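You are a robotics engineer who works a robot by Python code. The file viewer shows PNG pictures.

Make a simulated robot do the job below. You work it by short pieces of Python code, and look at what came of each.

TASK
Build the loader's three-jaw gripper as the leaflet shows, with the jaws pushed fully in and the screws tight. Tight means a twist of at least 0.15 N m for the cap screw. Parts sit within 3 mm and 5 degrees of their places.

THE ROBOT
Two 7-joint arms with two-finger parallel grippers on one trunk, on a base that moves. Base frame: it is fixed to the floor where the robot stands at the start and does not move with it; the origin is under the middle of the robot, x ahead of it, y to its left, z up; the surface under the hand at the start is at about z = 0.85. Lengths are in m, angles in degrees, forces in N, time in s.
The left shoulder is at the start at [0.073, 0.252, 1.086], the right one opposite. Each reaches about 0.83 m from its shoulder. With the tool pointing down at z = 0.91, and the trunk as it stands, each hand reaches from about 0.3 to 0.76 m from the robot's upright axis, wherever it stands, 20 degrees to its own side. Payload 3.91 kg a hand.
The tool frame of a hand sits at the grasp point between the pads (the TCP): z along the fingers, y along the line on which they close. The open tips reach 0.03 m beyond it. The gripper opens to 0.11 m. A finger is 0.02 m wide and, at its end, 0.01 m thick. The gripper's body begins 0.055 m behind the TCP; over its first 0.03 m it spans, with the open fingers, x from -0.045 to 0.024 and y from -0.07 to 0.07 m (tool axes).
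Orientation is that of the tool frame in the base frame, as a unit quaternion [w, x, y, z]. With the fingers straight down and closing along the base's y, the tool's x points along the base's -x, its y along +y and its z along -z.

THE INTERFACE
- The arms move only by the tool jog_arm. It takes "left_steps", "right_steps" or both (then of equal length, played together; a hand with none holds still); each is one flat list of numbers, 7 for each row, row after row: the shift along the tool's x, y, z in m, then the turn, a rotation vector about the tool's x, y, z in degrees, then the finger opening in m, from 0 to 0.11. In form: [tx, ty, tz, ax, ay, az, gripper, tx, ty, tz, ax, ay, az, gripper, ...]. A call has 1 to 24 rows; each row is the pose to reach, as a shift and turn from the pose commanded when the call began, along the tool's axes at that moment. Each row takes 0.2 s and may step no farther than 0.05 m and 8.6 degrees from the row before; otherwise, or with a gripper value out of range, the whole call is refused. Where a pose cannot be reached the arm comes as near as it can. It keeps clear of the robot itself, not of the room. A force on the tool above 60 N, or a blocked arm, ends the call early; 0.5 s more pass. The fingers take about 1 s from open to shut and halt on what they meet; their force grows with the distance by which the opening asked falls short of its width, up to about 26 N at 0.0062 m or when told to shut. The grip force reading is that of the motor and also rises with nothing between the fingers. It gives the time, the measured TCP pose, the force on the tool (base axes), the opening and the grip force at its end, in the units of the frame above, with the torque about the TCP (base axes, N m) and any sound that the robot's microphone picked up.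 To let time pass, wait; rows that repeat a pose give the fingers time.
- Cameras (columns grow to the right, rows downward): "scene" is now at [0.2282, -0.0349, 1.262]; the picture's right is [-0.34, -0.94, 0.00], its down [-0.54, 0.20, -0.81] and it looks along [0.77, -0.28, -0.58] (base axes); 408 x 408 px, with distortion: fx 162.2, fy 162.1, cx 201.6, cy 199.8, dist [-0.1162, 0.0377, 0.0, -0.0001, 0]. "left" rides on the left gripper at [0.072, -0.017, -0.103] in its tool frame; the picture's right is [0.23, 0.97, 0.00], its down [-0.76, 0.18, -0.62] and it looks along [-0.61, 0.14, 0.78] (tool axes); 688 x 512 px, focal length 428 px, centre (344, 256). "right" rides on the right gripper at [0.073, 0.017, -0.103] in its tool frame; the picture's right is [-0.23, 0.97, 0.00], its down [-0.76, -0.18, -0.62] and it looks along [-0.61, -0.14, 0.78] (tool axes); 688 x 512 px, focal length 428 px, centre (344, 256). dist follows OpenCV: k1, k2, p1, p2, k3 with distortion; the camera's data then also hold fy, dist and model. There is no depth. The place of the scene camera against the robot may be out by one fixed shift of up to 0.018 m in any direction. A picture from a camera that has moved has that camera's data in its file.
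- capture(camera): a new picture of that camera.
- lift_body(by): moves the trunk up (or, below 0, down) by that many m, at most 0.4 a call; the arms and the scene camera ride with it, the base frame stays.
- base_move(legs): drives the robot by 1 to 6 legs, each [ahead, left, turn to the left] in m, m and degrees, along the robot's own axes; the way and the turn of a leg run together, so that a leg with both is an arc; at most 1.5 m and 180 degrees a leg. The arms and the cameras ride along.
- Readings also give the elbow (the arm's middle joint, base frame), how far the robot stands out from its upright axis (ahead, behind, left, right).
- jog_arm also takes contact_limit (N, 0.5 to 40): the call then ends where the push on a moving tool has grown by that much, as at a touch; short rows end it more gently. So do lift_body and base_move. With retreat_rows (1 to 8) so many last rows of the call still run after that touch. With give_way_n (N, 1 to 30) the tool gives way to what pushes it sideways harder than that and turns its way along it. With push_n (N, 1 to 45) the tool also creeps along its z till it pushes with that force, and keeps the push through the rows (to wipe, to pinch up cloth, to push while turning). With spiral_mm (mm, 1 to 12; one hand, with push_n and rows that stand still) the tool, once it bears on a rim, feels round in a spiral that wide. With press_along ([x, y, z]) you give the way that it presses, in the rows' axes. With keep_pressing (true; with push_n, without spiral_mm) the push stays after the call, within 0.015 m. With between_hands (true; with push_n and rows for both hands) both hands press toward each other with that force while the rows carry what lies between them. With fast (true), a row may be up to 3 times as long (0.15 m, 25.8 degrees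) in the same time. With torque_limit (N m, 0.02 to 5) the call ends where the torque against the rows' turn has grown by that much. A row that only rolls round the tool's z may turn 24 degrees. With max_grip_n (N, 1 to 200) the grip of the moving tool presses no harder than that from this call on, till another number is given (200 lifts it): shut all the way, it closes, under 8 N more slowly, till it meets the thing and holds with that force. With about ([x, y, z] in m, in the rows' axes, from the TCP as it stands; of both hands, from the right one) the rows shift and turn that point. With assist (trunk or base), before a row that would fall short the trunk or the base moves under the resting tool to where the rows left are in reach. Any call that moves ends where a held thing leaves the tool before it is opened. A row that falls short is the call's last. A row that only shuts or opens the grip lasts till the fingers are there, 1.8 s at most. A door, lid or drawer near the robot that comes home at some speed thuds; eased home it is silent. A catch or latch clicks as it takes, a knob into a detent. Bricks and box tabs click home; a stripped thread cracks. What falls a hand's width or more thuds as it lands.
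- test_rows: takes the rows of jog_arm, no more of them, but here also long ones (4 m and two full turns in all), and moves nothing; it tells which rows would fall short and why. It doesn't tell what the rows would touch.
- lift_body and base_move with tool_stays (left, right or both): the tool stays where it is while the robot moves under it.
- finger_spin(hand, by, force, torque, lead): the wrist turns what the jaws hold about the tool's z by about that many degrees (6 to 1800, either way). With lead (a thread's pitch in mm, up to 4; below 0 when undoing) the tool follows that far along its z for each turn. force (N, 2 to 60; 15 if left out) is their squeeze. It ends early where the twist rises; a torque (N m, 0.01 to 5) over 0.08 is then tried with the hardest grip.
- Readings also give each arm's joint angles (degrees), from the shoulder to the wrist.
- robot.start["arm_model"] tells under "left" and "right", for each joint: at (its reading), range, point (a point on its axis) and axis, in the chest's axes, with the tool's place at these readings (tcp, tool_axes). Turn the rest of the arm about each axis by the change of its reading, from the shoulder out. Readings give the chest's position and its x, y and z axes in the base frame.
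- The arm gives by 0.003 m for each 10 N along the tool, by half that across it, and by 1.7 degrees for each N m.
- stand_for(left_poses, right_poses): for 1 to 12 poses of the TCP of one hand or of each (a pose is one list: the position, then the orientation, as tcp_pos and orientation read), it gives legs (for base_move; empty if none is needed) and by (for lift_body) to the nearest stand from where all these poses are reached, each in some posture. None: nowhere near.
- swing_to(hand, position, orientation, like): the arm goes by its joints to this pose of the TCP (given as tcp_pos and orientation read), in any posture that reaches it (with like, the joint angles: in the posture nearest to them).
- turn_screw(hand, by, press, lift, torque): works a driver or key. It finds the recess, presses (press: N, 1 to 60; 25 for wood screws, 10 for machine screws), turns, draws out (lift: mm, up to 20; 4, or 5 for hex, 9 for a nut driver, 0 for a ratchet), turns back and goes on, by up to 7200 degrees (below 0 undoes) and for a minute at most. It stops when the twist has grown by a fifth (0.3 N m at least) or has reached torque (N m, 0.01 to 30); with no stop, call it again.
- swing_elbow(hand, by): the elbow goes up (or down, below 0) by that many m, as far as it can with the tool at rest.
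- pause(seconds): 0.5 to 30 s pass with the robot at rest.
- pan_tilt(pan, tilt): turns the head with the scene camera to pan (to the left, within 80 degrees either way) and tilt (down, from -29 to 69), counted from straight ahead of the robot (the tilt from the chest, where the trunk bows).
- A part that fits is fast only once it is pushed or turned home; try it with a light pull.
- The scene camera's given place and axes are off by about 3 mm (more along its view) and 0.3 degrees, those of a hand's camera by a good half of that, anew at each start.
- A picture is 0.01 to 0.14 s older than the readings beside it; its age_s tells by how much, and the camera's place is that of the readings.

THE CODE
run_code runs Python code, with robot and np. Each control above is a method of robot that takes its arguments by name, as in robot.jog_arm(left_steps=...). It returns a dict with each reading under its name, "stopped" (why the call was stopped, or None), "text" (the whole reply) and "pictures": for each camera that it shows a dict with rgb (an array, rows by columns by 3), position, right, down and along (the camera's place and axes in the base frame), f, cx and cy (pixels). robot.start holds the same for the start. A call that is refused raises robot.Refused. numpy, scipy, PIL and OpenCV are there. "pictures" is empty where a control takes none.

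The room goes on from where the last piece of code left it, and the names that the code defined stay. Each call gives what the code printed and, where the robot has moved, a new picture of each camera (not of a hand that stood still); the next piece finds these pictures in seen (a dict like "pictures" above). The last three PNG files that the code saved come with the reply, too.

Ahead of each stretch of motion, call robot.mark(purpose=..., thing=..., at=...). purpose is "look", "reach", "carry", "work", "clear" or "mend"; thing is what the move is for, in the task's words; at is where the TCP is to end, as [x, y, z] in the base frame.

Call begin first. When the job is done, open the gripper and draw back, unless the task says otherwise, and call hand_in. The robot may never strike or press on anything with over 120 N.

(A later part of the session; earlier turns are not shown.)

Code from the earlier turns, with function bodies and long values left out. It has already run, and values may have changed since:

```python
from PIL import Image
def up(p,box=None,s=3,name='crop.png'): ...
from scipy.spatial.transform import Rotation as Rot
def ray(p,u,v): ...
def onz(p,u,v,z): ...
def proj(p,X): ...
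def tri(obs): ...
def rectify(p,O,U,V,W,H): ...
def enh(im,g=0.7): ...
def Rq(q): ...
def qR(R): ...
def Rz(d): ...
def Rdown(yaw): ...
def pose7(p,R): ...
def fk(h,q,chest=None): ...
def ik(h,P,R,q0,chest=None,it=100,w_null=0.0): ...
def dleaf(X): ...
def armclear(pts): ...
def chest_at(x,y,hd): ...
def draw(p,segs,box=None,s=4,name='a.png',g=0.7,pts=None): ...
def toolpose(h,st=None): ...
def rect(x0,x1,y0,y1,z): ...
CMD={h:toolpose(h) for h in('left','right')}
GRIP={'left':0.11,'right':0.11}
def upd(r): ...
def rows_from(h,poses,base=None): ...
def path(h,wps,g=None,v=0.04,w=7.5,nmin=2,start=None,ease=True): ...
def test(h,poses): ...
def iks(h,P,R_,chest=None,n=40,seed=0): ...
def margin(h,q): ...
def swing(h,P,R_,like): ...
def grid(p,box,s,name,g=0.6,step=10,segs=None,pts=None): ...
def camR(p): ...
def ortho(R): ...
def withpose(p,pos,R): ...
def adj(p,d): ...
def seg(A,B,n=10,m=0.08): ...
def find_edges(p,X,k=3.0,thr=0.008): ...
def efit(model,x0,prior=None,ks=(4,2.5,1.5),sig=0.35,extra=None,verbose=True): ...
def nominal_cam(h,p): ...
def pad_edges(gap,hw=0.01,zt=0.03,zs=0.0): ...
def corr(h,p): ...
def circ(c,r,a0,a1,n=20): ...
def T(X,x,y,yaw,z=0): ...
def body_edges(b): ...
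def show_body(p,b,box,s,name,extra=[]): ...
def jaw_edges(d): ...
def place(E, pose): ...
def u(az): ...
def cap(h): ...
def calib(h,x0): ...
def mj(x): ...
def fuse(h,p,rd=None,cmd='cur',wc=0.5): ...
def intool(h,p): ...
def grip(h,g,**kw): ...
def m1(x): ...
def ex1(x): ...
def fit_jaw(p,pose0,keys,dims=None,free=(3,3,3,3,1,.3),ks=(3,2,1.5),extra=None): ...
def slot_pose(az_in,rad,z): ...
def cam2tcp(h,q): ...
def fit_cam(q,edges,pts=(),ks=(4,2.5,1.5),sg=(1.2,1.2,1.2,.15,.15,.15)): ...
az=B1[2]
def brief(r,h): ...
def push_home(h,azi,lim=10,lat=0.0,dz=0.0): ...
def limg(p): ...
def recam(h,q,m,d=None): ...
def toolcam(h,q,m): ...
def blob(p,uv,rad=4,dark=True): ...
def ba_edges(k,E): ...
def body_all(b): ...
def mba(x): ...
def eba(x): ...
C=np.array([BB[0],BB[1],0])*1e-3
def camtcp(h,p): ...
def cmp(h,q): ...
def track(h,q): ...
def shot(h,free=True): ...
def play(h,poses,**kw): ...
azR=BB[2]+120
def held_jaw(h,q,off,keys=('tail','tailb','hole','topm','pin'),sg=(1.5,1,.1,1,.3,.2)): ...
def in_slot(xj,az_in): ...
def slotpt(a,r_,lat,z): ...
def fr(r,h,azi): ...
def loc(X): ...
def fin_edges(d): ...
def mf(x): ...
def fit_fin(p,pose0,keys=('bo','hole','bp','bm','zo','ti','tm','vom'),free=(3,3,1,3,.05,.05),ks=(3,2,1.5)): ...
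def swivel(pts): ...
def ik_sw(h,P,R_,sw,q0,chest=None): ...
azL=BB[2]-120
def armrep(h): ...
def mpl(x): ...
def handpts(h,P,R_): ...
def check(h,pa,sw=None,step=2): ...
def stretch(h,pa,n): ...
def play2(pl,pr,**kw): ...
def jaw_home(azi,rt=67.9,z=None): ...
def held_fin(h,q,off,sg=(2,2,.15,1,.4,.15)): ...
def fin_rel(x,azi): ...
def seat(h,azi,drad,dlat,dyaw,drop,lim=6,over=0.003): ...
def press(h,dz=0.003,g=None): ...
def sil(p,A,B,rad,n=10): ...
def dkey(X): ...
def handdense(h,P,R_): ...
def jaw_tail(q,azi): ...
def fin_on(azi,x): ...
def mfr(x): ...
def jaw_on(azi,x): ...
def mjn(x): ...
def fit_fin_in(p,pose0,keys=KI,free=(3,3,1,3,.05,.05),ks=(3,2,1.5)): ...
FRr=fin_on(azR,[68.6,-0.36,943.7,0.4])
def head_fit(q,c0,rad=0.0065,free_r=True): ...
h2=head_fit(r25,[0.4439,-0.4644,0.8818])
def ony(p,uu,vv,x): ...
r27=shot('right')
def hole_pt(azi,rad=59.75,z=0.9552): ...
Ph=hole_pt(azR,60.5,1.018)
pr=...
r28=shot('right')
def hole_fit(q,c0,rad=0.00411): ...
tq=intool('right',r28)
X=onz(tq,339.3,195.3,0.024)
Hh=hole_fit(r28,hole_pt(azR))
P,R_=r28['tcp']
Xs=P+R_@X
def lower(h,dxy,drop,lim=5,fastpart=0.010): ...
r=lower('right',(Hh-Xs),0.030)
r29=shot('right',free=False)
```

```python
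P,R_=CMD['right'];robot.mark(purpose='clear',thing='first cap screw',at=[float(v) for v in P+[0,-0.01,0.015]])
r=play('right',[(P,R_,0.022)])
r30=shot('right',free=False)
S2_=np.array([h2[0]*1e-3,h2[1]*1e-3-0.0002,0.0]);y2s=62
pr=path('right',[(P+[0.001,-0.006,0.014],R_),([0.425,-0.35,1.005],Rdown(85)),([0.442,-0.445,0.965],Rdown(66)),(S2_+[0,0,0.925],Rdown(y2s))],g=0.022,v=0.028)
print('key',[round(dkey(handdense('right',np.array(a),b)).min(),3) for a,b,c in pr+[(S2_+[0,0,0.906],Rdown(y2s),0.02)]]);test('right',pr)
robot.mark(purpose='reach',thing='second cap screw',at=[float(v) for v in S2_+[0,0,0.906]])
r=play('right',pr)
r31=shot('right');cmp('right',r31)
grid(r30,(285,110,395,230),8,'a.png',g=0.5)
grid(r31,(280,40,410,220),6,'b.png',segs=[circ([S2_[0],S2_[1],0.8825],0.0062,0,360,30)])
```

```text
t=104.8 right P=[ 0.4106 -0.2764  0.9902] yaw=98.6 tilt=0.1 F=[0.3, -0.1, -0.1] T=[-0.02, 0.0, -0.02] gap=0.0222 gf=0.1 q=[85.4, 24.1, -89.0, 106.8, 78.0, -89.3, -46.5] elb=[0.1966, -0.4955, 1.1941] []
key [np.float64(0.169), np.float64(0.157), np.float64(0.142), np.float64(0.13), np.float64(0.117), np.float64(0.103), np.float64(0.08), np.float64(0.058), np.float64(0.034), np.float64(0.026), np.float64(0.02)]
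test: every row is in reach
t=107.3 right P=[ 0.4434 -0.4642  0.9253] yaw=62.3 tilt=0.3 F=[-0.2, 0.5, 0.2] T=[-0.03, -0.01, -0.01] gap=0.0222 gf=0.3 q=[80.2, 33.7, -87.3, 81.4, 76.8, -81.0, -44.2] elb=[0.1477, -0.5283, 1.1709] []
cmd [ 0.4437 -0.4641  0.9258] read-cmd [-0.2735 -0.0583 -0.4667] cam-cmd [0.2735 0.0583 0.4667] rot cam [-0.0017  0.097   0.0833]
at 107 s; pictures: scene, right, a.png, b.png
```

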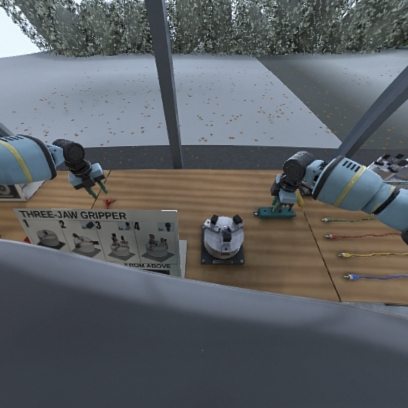

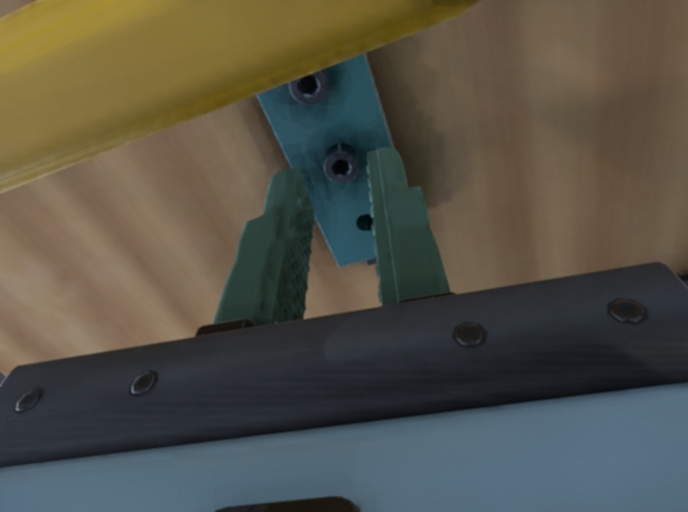

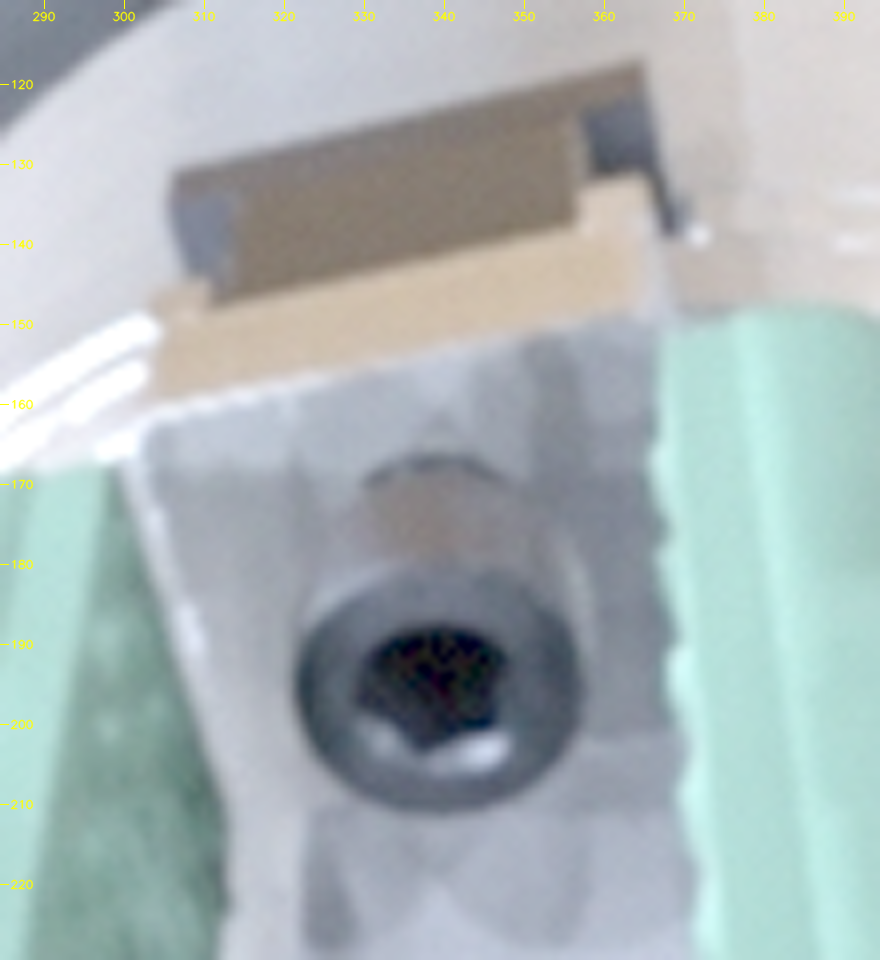

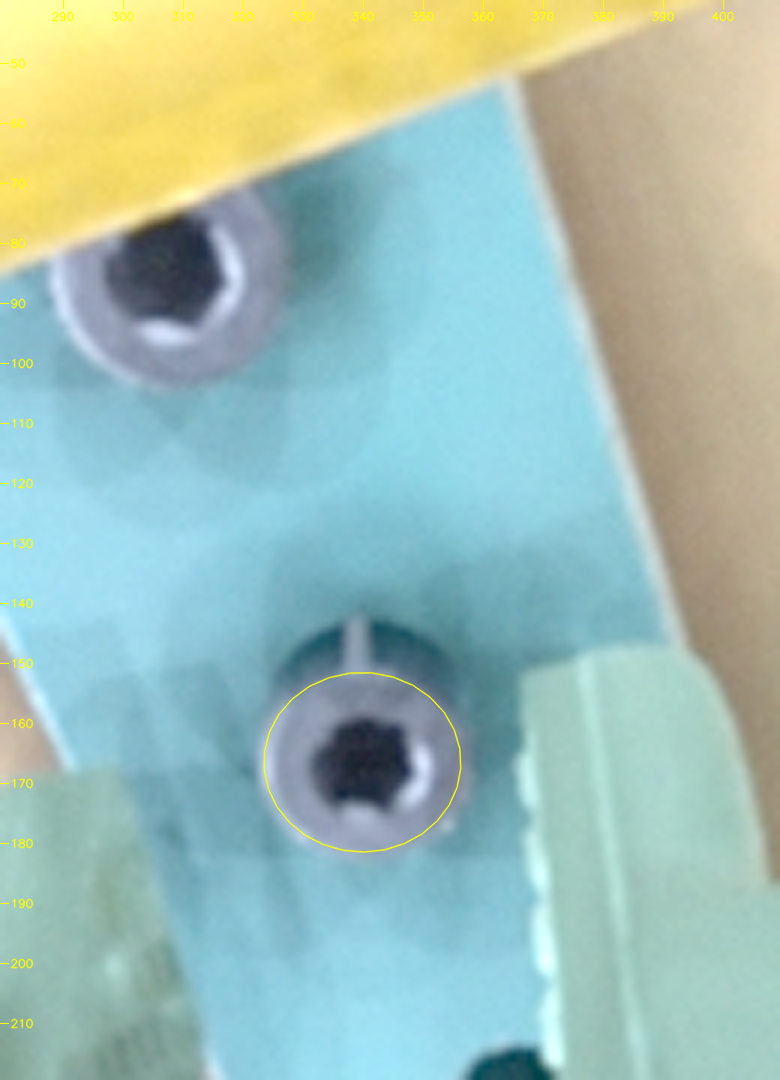

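```python
h2b=head_fit(r31,[S2_[0],S2_[1],0.8825]);print(h2b)
R_=CMD['right'][1];Gs=np.array([h2b[0]*1e-3,h2b[1]*1e-3,0.906])+R_@[0.001,0,0]
pa=path('right',[(Gs,R_)],g=0.022,v=0.008,nmin=3)
r=play('right',pa+[(Gs,R_,0.0)])
r32=shot('right')
P,R_=CMD['right']
Ph=hole_pt(az,60.5,1.018)
pr=path('right',[(P+[0,0,0.012],R_),(P+[0,0,0.04],R_),([0.40,-0.385,1.01],Rdown(42)),([0.335,-0.285,1.025],Rdown(10)),(Ph-0.018*u(az)+[-0.005,-0.014,0.004],Rdown(az+7)),(Ph,Rdown(az))],v=0.03)
print('key',[round(dkey(handdense('right',np.array(a),b)).min(),3) for a,b,c in pr]);test('right',pr+[(Ph-[0,0,0.03],Rdown(az),0)])
print('tcp radial',[round(np.linalg.norm((a-C)[:2]),3) for a,b,c in pr])
```

```text
edge res: -0.0/33
[ 443.4919 -463.5962    6.6163]
t=108.8 right P=[ 0.4448 -0.4652  0.907 ] yaw=62.3 tilt=0.3 F=[0.2, -1.0, 0.5] T=[0.0, 0.02, 0.02] gap=0.0116 gf=25.7 q=[78.6, 33.0, -87.7, 79.7, 75.7, -79.3, -45.0] elb=[0.1466, -0.5224, 1.1625] []
key [np.float64(0.025), np.float64(0.04), np.float64(0.059), np.float64(0.079), np.float64(0.099), np.float64(0.111), np.float64(0.123), np.float64(0.142), np.float64(0.165), np.float64(0.186), np.float64(0.206), np.float64(0.227), np.float64(0.246), np.float64(0.252), np.float64(0.251)]
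test: every row is in reach
tcp radial [np.float64(0.254), np.float64(0.254), np.float64(0.24), np.float64(0.215), np.float64(0.186), np.float64(0.163), np.float64(0.143), np.float64(0.125), np.float64(0.111), np.float64(0.097), np.float64(0.084), np.float64(0.077), np.float64(0.078), np.float64(0.071), np.float64(0.06)]
at 109 s; pictures: scene, right
```

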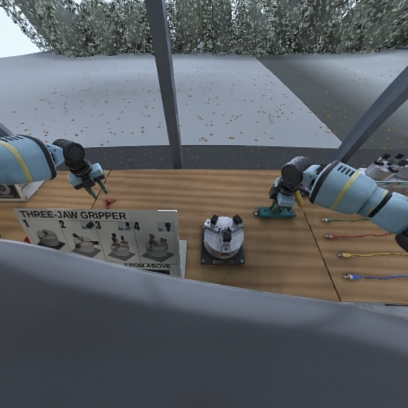

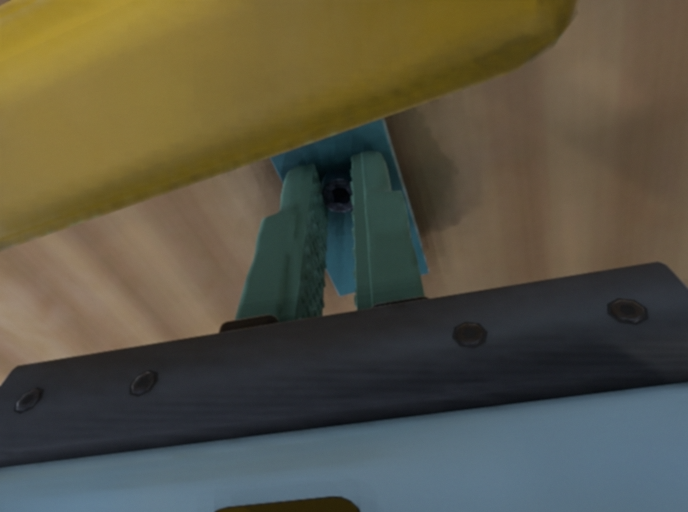

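```python
print(len(pr)); 
for p in pr: print(np.round(p[0],4), p[2])
print(toolpose('right')[0], toolpose('left')[0])
```

```text
15
[ 0.4439 -0.4648  0.9238] 0.0
[ 0.4436 -0.4643  0.951 ] 0.0
[ 0.4369 -0.4516  0.9725] 0.0
[ 0.4239 -0.4276  0.9911] 0.0
[ 0.4089 -0.4004  1.0048] 0.0
[ 0.395  -0.3771  1.012 ] 0.0
[ 0.3787 -0.3553  1.0171] 0.0
[ 0.3611 -0.333   1.0212] 0.0
[ 0.3456 -0.3102  1.0239] 0.0
[ 0.3354 -0.2867  1.025 ] 0.0
[ 0.3298 -0.2594  1.0247] 0.0
[ 0.3253 -0.2296  1.024 ] 0.0
[ 0.3227 -0.2059  1.0227] 0.0
[ 0.3322 -0.1945  1.02  ] 0.0
[ 0.3442 -0.1922  1.018 ] 0.0
[ 0.4448 -0.4652  0.907 ] [0.7497 0.1862 0.9463]
at 109 s; pictures: none, as the robot has not moved
```

```python
robot.mark(purpose='carry',thing='second cap screw',at=[float(x) for x in hole_pt(az,59.75,0.990)])
r=play('right',pr)
q=shot('right');r40=q
Hh=hole_pt(az)
grid(q,(240,100,440,330),4,'a.png',segs=[circ(Hh,0.00411,0,360,30)])
```

```text
t=112.3 right P=[ 0.3431 -0.192   1.0174] yaw=-21.0 tilt=0.3 F=[-0.9, 0.0, -0.4] T=[0.03, 0.0, -0.01] gap=0.0115 gf=26.1 q=[79.3, 17.7, -82.7, 122.0, 75.5, -100.4, 92.4] elb=[0.2169, -0.4672, 1.159] []
at 112 s; pictures: scene, right, a.png
```

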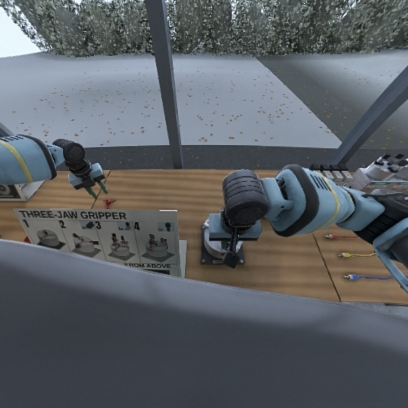

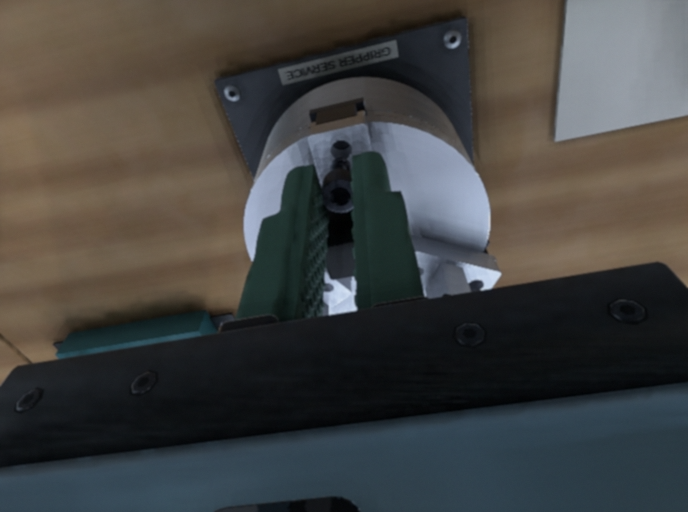

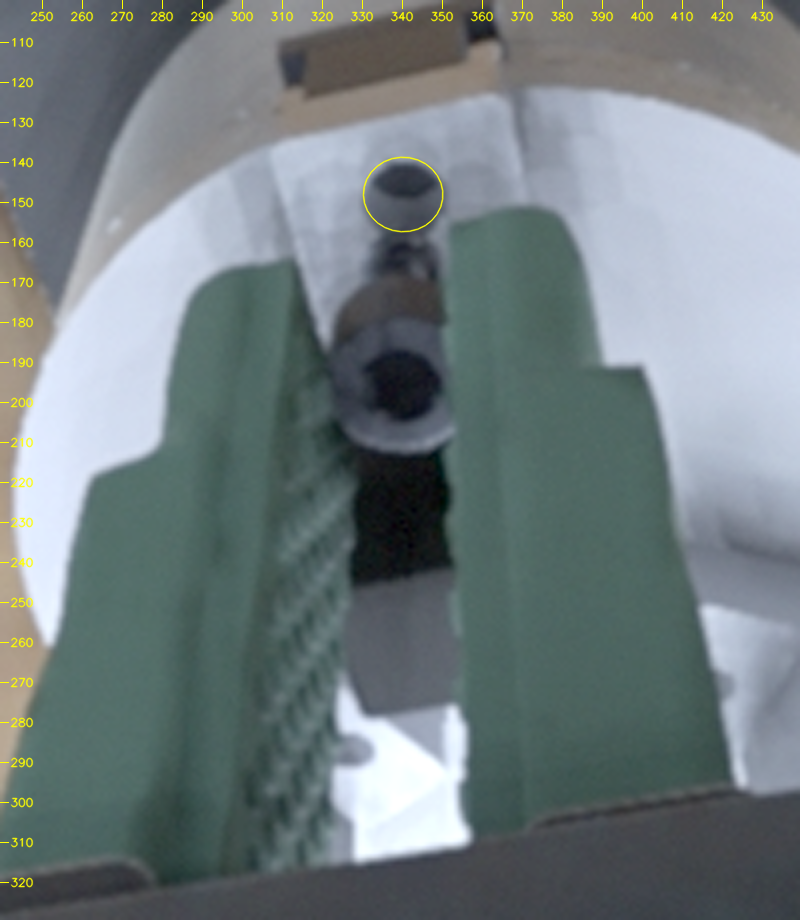

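```python
qi=intool('right',q)
X=onz(qi,339.5,195.6,0.024);print('screw in tool',X*1e3)
Hh=hole_fit(q,hole_pt(az));print(Hh,(Hh-hole_pt(az))*1e3)
print(q['tcp'][0] if isinstance(q['tcp'],(tuple,list)) else q['tcp'])
P,R_=q['tcp']
Xs=P+R_@X;Xt=P+R_@np.r_[X[:2],0.0475]
print(Xs,Xt,(Hh-Xs)*1e3,(Hh-Xt)*1e3)
grid(q,(300,120,380,230),9,'a.png',segs=[circ(Hh,0.00411,0,360,30),circ(Xs,0.0065,0,360,30),(circ(Xt,0.004,0,360,30),(255,0,0))])
```

```text
screw in tool [-1.2426 -0.0733 24.    ]
edge res: -0.3/19
[ 0.3455 -0.1927  0.9552] [ 0.6063 -0.2033  0.    ]
[ 0.3435 -0.1919  1.0173]
[ 0.3447 -0.1925  0.9933] [ 0.3448 -0.1925  0.9698] [  0.7966  -0.2206 -38.1234] [  0.7047  -0.201  -14.6236]
at 112 s; pictures: a.png
```

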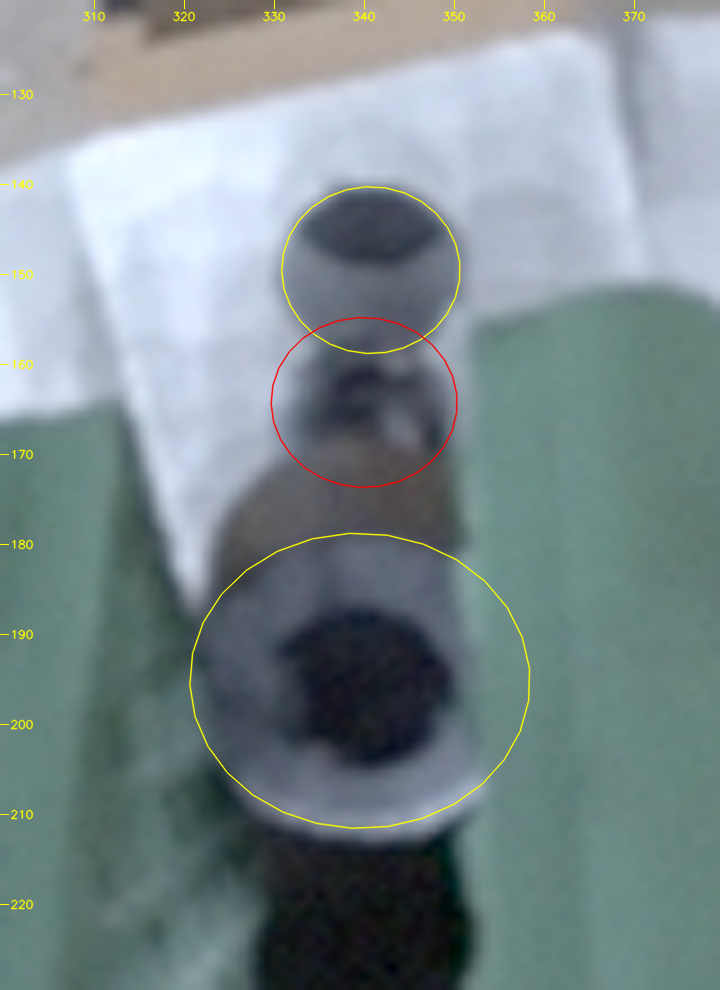

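```python
r=lower('right',(Hh-Xs)*0.9,0.030)
q=shot('right',free=False);r41=q
grid(q,(280,120,400,260),6,'a.png')
```

```text
t=114.3 right P=[ 0.3444 -0.1923  0.9917] yaw=-21.1 tilt=0.3 F=[-0.6, 0.2, -1.0] T=[0.05, 0.0, 0.01] gap=0.0115 gf=25.9 q=[77.7, 18.0, -85.5, 120.8, 72.4, -97.9, 91.5] elb=[0.2131, -0.4704, 1.1473] ["stopped in row 7 (right hand): the force on the tool changed by as much as was asked; the commanded pose now lies on the row's line, as far along as the tool got"]
  cmd now [ 0.3446 -0.1923  0.9917]
dropped 26.0
at 114 s; pictures: scene, right, a.png
```

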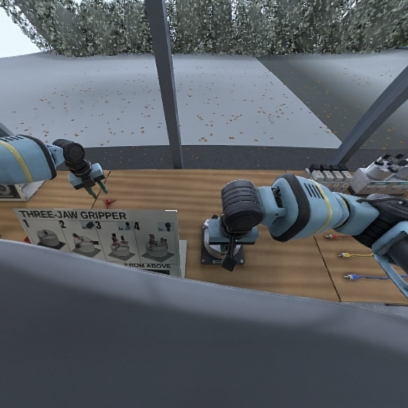

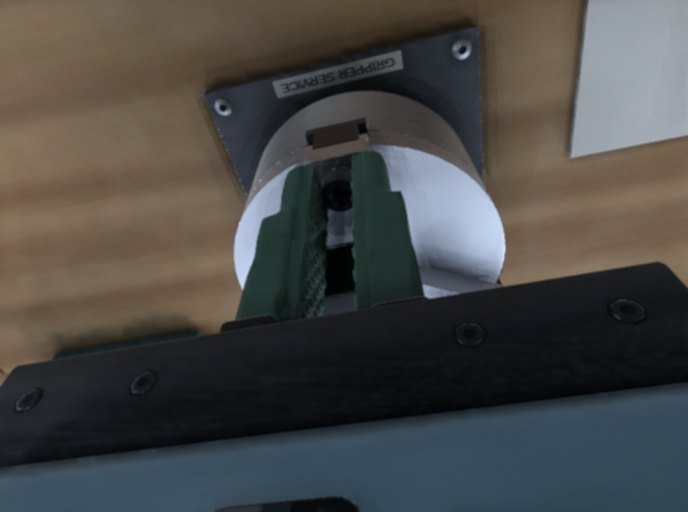

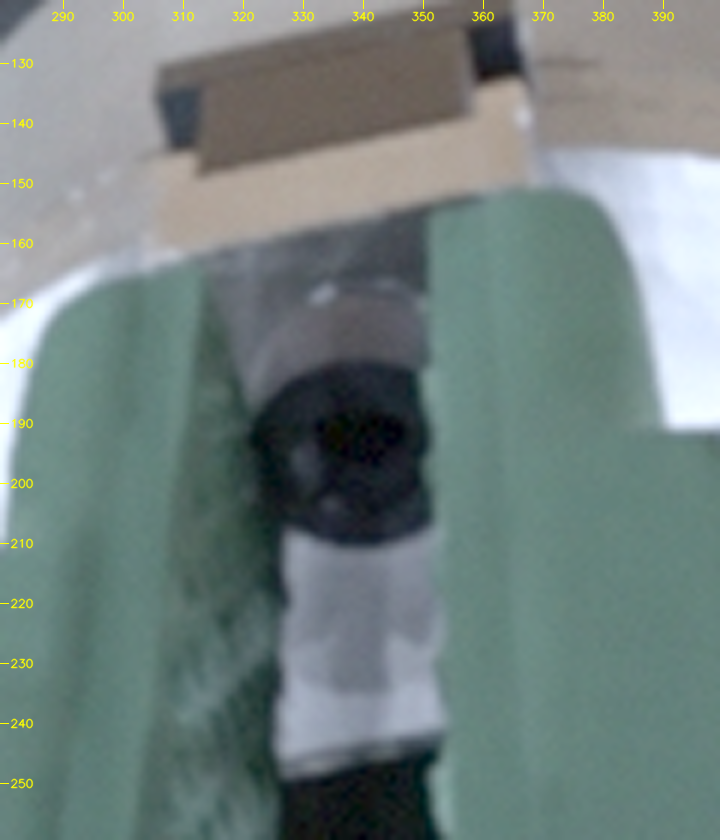

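```python
Image.fromarray(enh(r31['rgb'],0.7)).resize((1376,1024),Image.BICUBIC).save('a.png')
Image.fromarray(enh(r32['rgb'],0.7)).resize((1376,1024),Image.BICUBIC).save('b.png')
Image.fromarray(enh(r27['rgb'],0.7)).resize((1376,1024),Image.BICUBIC).save('c.png')
print(r27['tcp'],r31['tcp'],r32['tcp'])
```

```text
(array([ 0.4548, -0.4341,  0.9067]), array([[ 0.1514, -0.9885,  0.0014],
       [-0.9885, -0.1514, -0.0002],
       [ 0.0004, -0.0014, -1.    ]])) (array([ 0.4437, -0.4641,  0.9258]), array([[-0.4662, -0.8847, -0.003 ],
       [-0.8847,  0.4662,  0.003 ],
       [-0.0013,  0.004 , -1.    ]])) (array([ 0.4444, -0.4649,  0.9065]), array([[-0.4658, -0.8849, -0.0045],
       [-0.8849,  0.4658,  0.0008],
       [ 0.0014,  0.0044, -1.    ]]))
at 114 s; pictures: a.png, b.png, c.png
```

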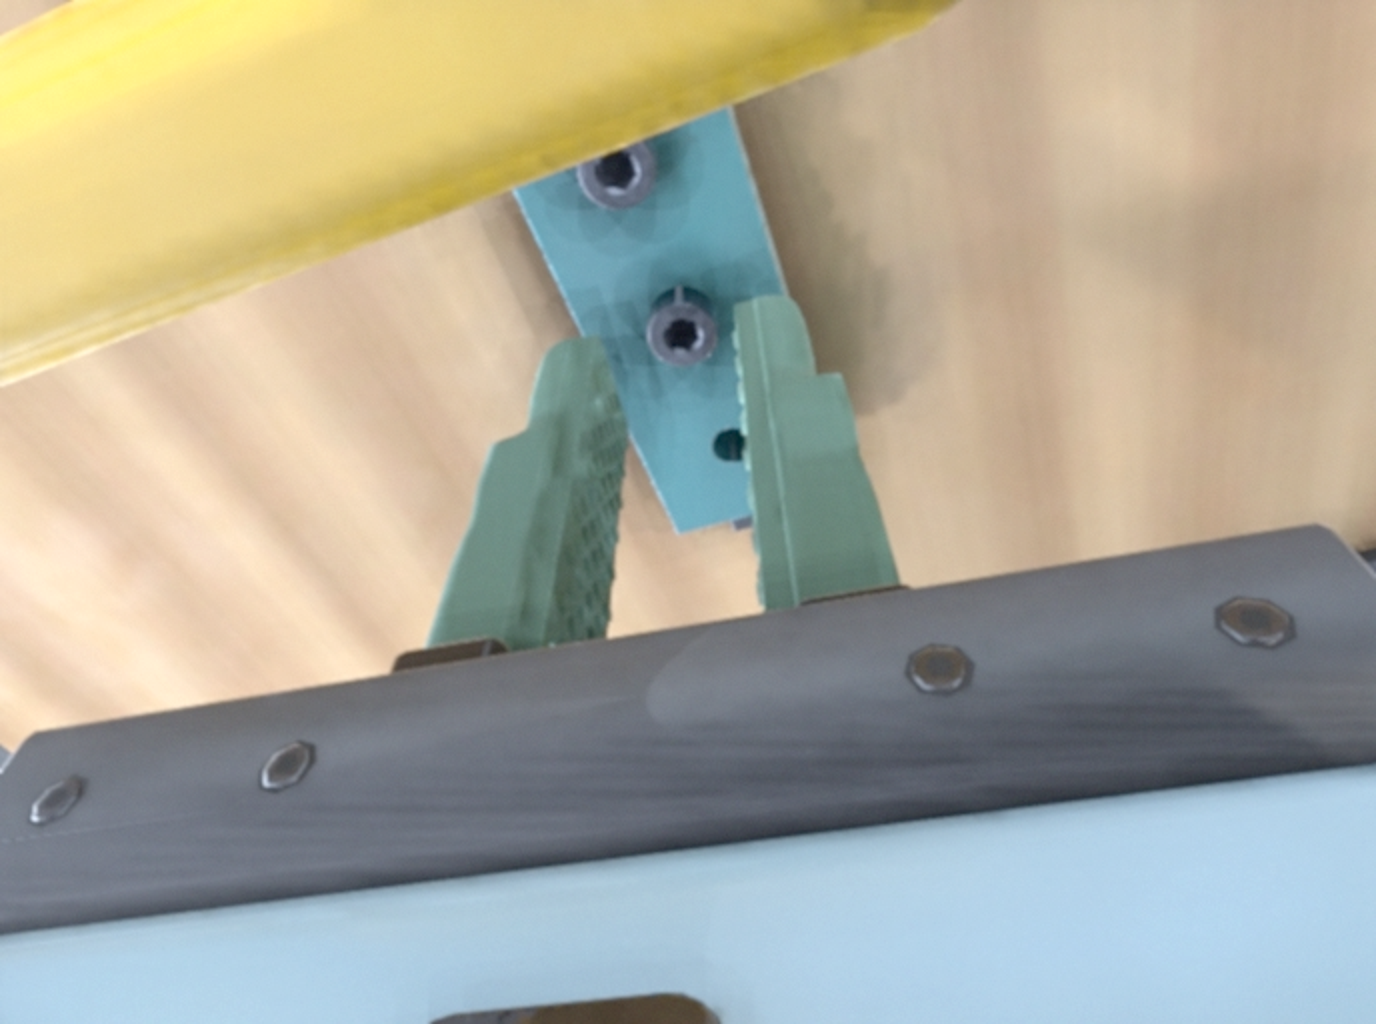

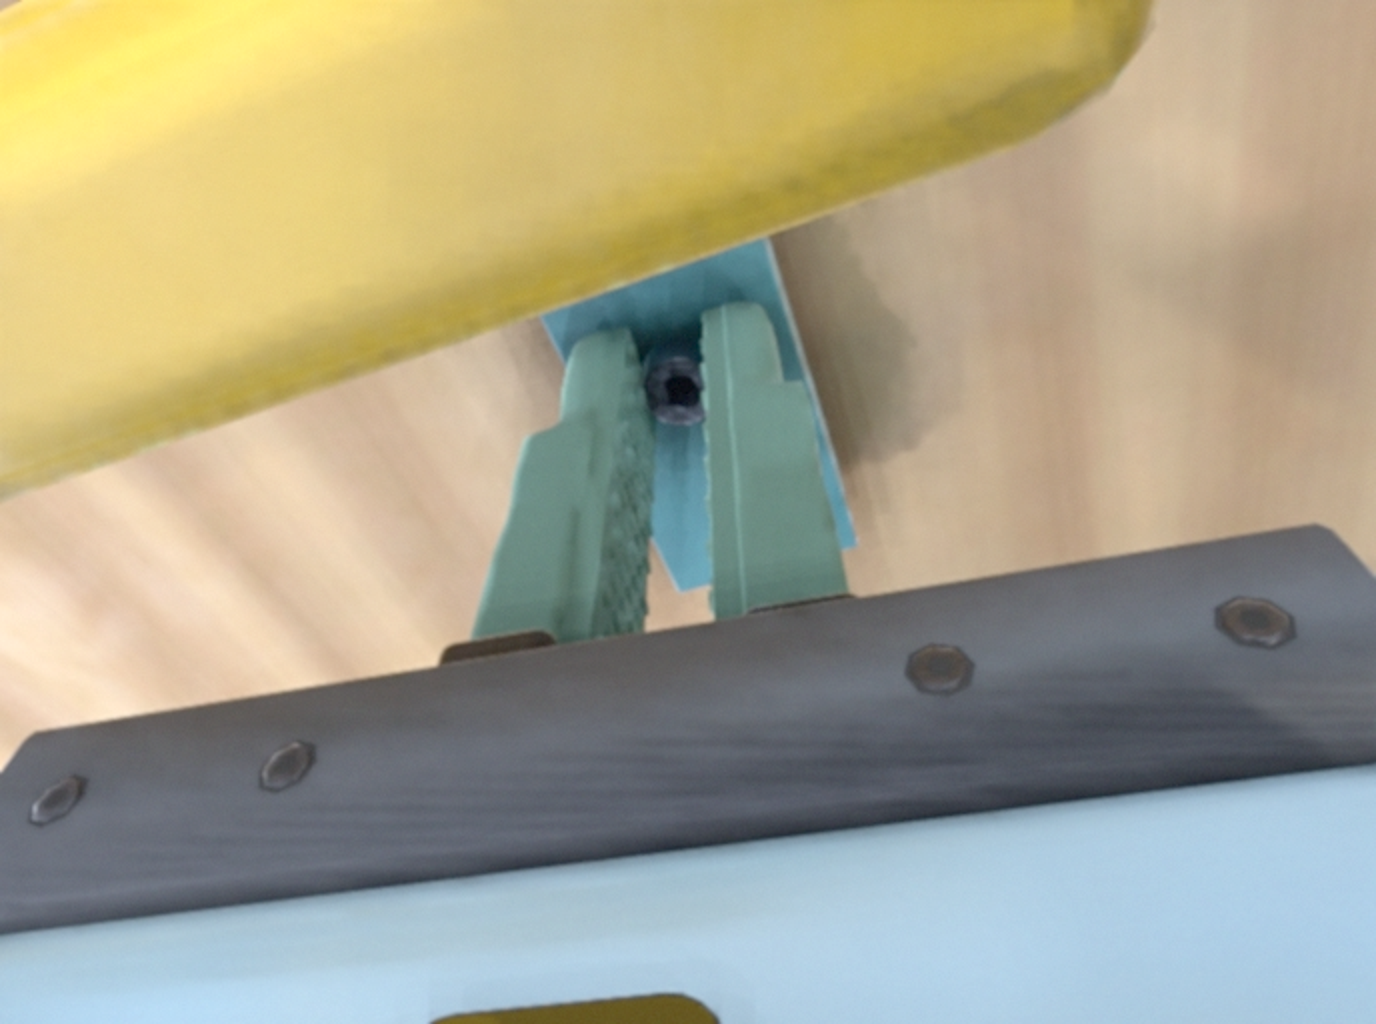

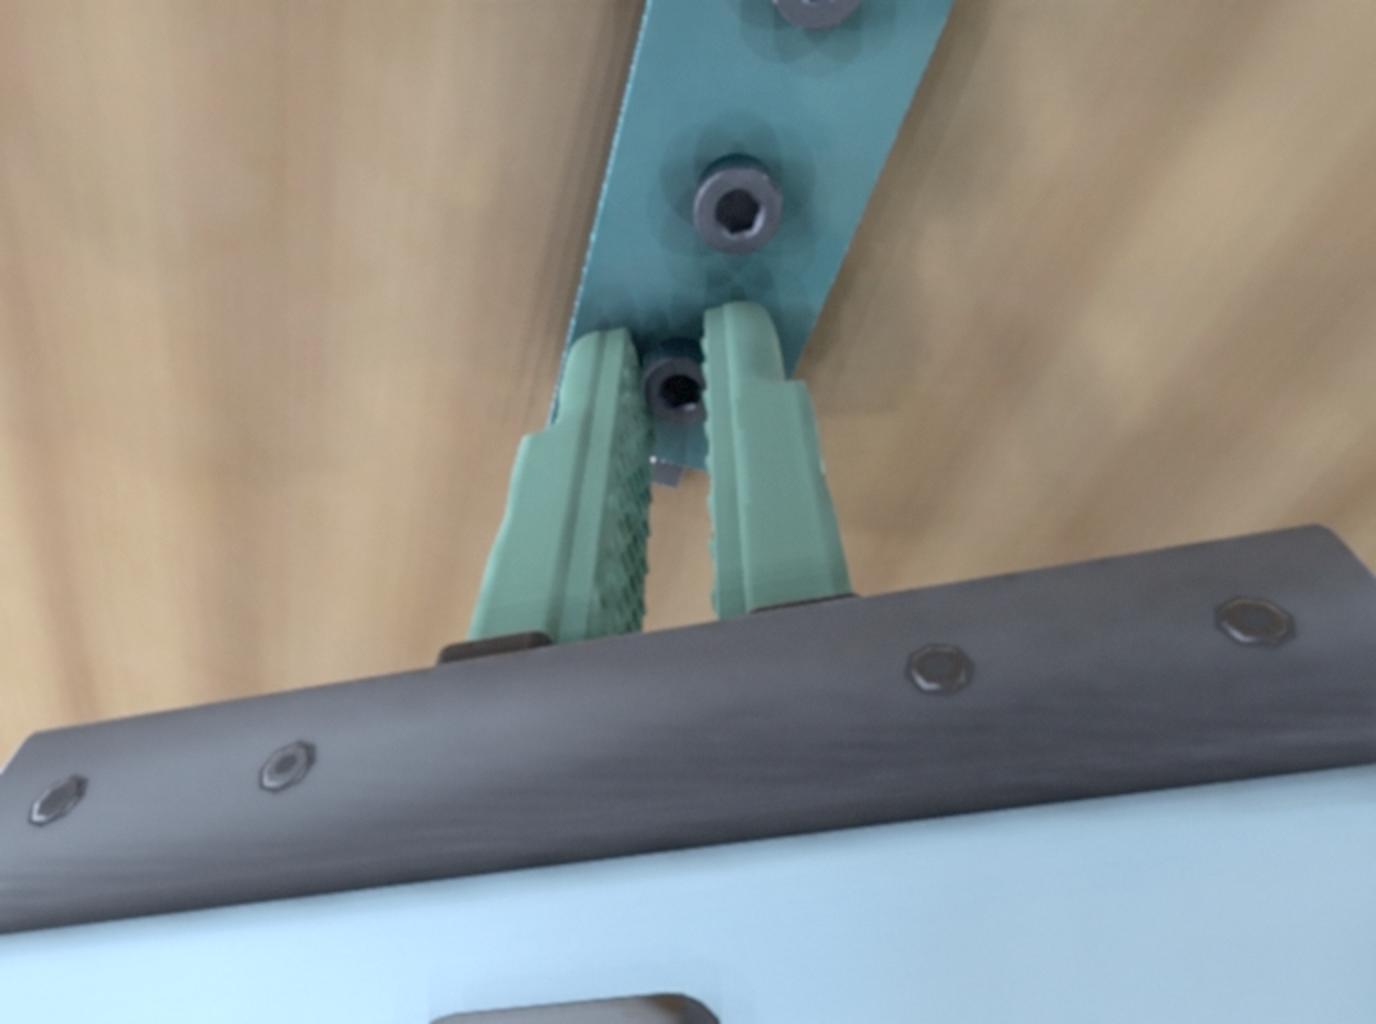

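```python
print(onz(r31,617/2-.25,172/2-.25,0.8825),onz(r31,682/2-.25,333/2-.25,0.8825),onz(r27,738/2-.25,208/2-.25,0.8825), onz(r31,729/2-.25,444/2-.25,0.8745))
print(tri([(r31,682/2-.25,333/2-.25),(r27,738/2-.25,208/2-.25)]) if 0 else '')
S3=onz(r31,617/2-.25,172/2-.25,0.8825)
grid(r31,(270,50,380,200),7,'a.png',segs=[circ(S3,0.0064,0,360,30),circ(onz(r31,682/2-.25,333/2-.25,0.8825),0.0064,0,360,30)])
```

```text
[ 0.4319 -0.4931  0.8825] [ 0.4431 -0.4637  0.8825] [ 0.4434 -0.4635  0.8825] [ 0.4555 -0.434   0.8745]

at 114 s; pictures: a.png
```

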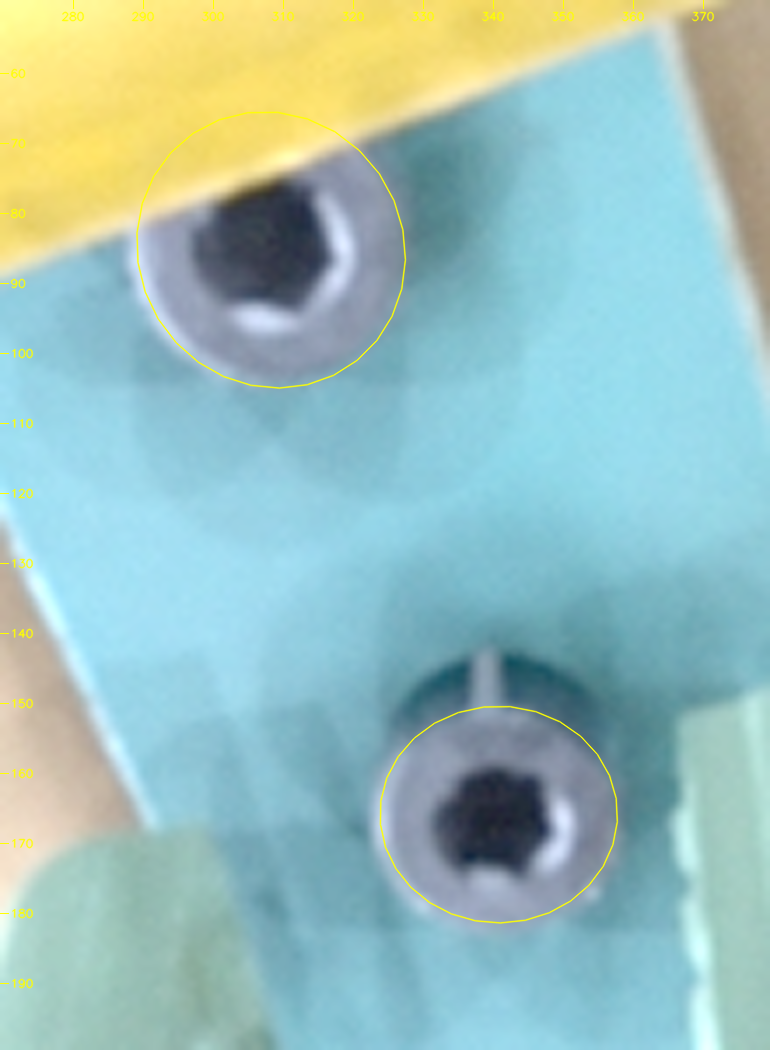

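```python
S3=np.array([0.4319,-0.4932,0.8825])
# tangent planes of the handle from the two close pictures
def plane(p,a,b):
    o,d1=ray(p,a[0]/2-.25,a[1]/2-.25);_,d2=ray(p,b[0]/2-.25,b[1]/2-.25);n=np.cross(d1,d2);n/=np.linalg.norm(n);return o,n
pl=[plane(r31,(0,385),(740,104)),plane(r32,(0,497),(770,237))]
for o,n in pl: print(o,n,'az of line',np.degrees(np.arctan2(-n[0],n[1])))
# near-side tangent: intersection of both planes
e=u(68.2)
A=np.array([[n@e,n[2]] for o,n in pl]);b=np.array([n@(o-np.r_[S3[:2],0]) for o,n in pl])
for rk in (0.010,0.0113,0.0125):
    sg=np.sign([n@e for o,n in pl])
    print(rk,np.linalg.solve(A,b-sg*rk))
def Rtilt(yaw,t): return Rdown(yaw)@Rot.from_rotvec([0,np.radians(t),0]).as_matrix()
R3=Rtilt(68.2,10);print(R3, 'x side z',R3[2,0])
def tcp_for(R_,headtop,xs=0.0005,dz=0.0247): return np.array(headtop)-R_@np.array([xs,0,dz])
P3=tcp_for(R3,S3);print(P3,'low corners',[(P3+R3@[x,0,0.03])[2] for x in(-.01,.01)])
print('key clearance',dkey(handdense('right',P3,R3)).min())
RL=Rtilt(azL+180,10);HL=hole_pt(azL);PL=tcp_for(RL,HL+[0,0,0.012])
print(PL)
test('right',[(P3,R3,0.026),(PL+[0,0,0.027],RL,0),(PL,RL,0)])
check('right',[(P3,R3,0.026),(PL+[0,0,0.05],RL,0),(PL+[0,0,0.027],RL,0),(PL,RL,0)],step=1)
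```

```text
[ 0.394  -0.5196  1.0296] [0.3535 0.9058 0.2336] az of line -21.319045992054473
[ 0.3949 -0.5202  1.0105] [0.3434 0.8662 0.363 ] az of line -21.625360640051483
0.01 [-0.0354  0.9744]
0.0113 [-0.0366  0.9741]
0.0125 [-0.0378  0.9737]
[[-0.3657 -0.9285 -0.0645]
 [-0.9144  0.3714 -0.1612]
 [ 0.1736  0.     -0.9848]] x side z 0.17364817766693033
[ 0.4337 -0.4888  0.9067] low corners [np.float64(0.8754572130435325), np.float64(0.8789301765968711)]
key clearance 0.010954009918099614
[ 0.4509 -0.1738  0.9914]
test: every row is in reach
arm axis to leaflet [0.374 0.148 0.13  0.112] 
hand to leaflet [0.339 0.027 0.023 0.032] 
j7 [-53.  18.  17.  17.]
at 114 s; pictures: scene
```

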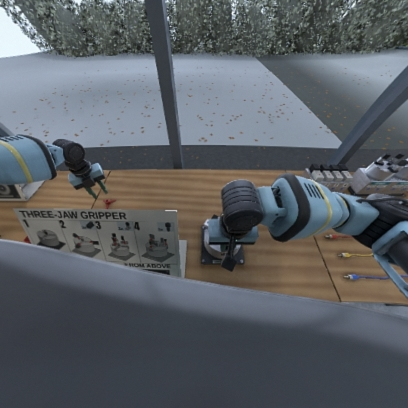

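```python
KA=np.r_[S3[:2],0.974]+(-0.0366)*u(68.2)-0.028*u(-21.6);KB=KA+0.056*u(-21.6)
P0,R0=CMD['right']
robot.mark(purpose='clear',thing='second cap screw',at=[0.333,-0.205,1.035])
r=grip('right',0.022)
P0,R0=CMD['right']
Pa=P3+0.018*u(68.2)+[0,0,0.022]
pr=path('right',[(P0+[-0.002,0.001,0.016],R0),([0.332,-0.200,1.033],Rdown(-10)),([0.343,-0.26,1.043],Rdown(14)),([0.40,-0.37,1.015],Rtilt(48,5)),([0.440,-0.452,0.958],Rtilt(66,9.5)),(Pa,R3)],g=0.026)
print(len(pr),min(dkey(handdense('right',p[0],p[1])).min() for p in pr))
robot.mark(purpose='reach',thing='third cap screw',at=[float(x) for x in P3])
r=play('right',pr)
q=shot('right');r42=q
grid(q,(240,40,440,260),4,'a.png',segs=[circ(S3,0.0064,0,360,30)])
```

```text
t=114.9 right P=[ 0.3441 -0.1916  0.9919] yaw=-21.1 tilt=0.3 F=[0.6, -0.7, 0.2] T=[0.01, 0.0, 0.0] gap=0.0215 gf=0.0 q=[77.7, 17.9, -85.5, 120.8, 72.4, -98.0, 91.5] elb=[0.215, -0.4667, 1.1485] []
15 0.03458572329461217
t=118.3 right P=[ 0.4405 -0.4715  0.9304] yaw=68.0 tilt=9.9 F=[0.4, 0.0, -0.7] T=[0.02, 0.0, 0.02] gap=0.0254 gf=0.0 q=[85.0, 31.3, -94.6, 82.4, 73.1, -84.4, -44.6] elb=[0.1641, -0.5266, 1.187] []
at 118 s; pictures: scene, right, a.png
```

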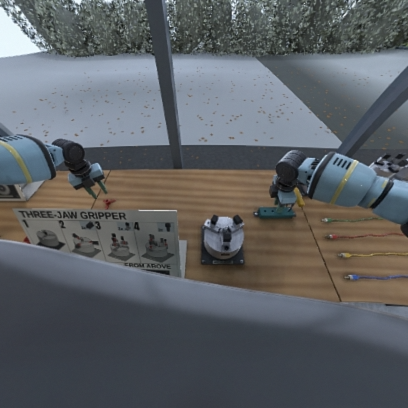

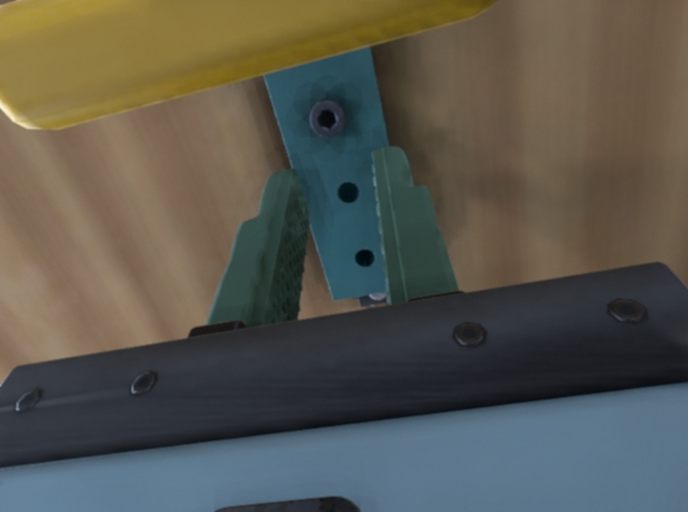

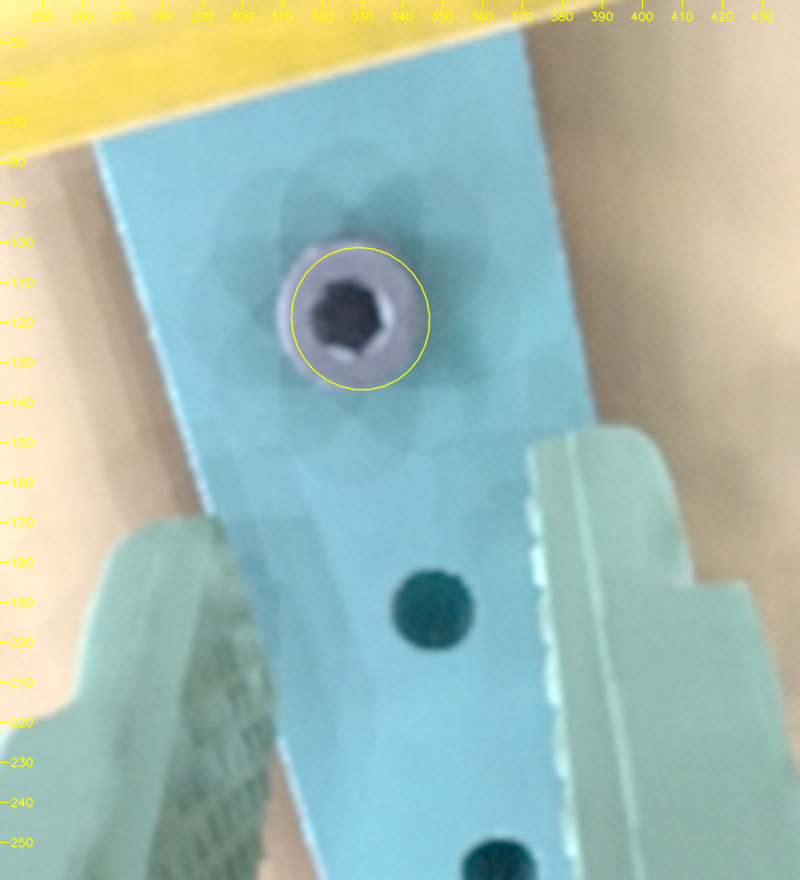

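```python
S3n=onz(q,326.8,118.5,0.8825);print(S3n,q['tcp'][0],CMD['right'][0])
d=tcp_for(R3,S3n)-q['tcp'][0];print(d*1e3)
P0,R0=CMD['right'];Pg=P0+d;print(Pg)
pr=[(P0+d*[.45,.45,.25],R3,0.026),(P0+d*[.9,.9,.6],R3,0.025),(P0+d*[1,1,.88],R3,0.024),(Pg,R3,0.023)]
r=play('right',pr)
r=grip('right',0.0)
q=shot('right');r43=q;print(q['tcp'][0])
```

```text
[ 0.4325 -0.4941  0.8825] [ 0.4408 -0.4708  0.9301] [ 0.4408 -0.4708  0.9301]
[ -6.4484 -18.835  -23.3861]
[ 0.4343 -0.4897  0.9067]
t=119.2 right P=[ 0.4328 -0.4899  0.9073] yaw=68.1 tilt=10.0 F=[-0.1, 0.4, 2.4] T=[0.02, 0.07, -0.03] gap=0.0238 gf=0.6 q=[82.9, 32.5, -95.0, 79.9, 71.9, -81.7, -47.9] elb=[0.1575, -0.5264, 1.1778] []
t=119.8 right P=[ 0.4325 -0.4896  0.9073] yaw=68.2 tilt=9.9 F=[-1.1, 1.0, 5.4] T=[0.03, 0.04, -0.03] gap=0.0118 gf=26.4 q=[82.8, 32.4, -94.9, 79.8, 71.9, -81.7, -48.0] elb=[0.1551, -0.5265, 1.1769] []
[ 0.4331 -0.4897  0.9073]
at 120 s; pictures: scene, right
```

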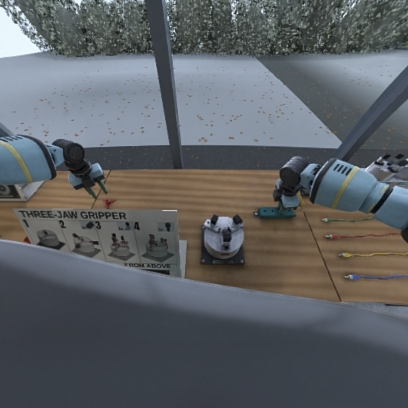

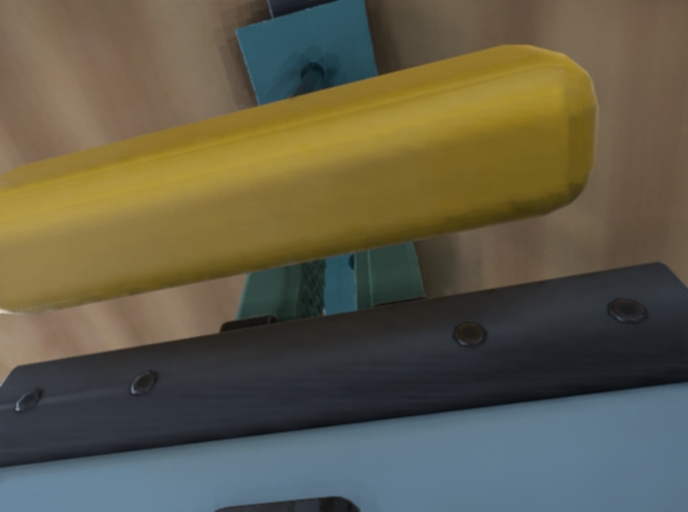

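```python
P0,R0=CMD['right']
for out,tan,dy in [(0,0,0),(.01,0,0),(.012,-.004,0),(.012,0,6),(.008,-.028,0),(.012,-.002,10)]:
    Rh=Rtilt(azL+180+dy,10);Ph=tcp_for(Rh,HL+[0,0,0.038]+out*u(azL+180)+tan*u(azL+270))
    print(out,tan,dy,np.round(Ph,4),dleaf(handdense('right',Ph,Rh)).min())
Image.fromarray(enh(r43['rgb'],0.7)).resize((1376,1024),Image.BICUBIC).save('a.png')
Image.fromarray(enh(r42['rgb'],0.7)).resize((1376,1024),Image.BICUBIC).save('b.png')
```

```text
0 0 0 [ 0.4509 -0.1738  1.0174] 0.023747908754897327
0.01 0 0 [ 0.4587 -0.1675  1.0174] 0.023357418373706335
0.012 -0.004 0 [ 0.4628 -0.1694  1.0174] 0.026131122660847092
0.012 0 6 [ 0.4599 -0.1659  1.0174] 0.02151764322149533
0.008 -0.028 0 [ 0.4747 -0.1906  1.0174] 0.04699683821903288
0.012 -0.002 10 [ 0.461  -0.1672  1.0174] 0.021310299949200168
at 120 s; pictures: a.png, b.png
```

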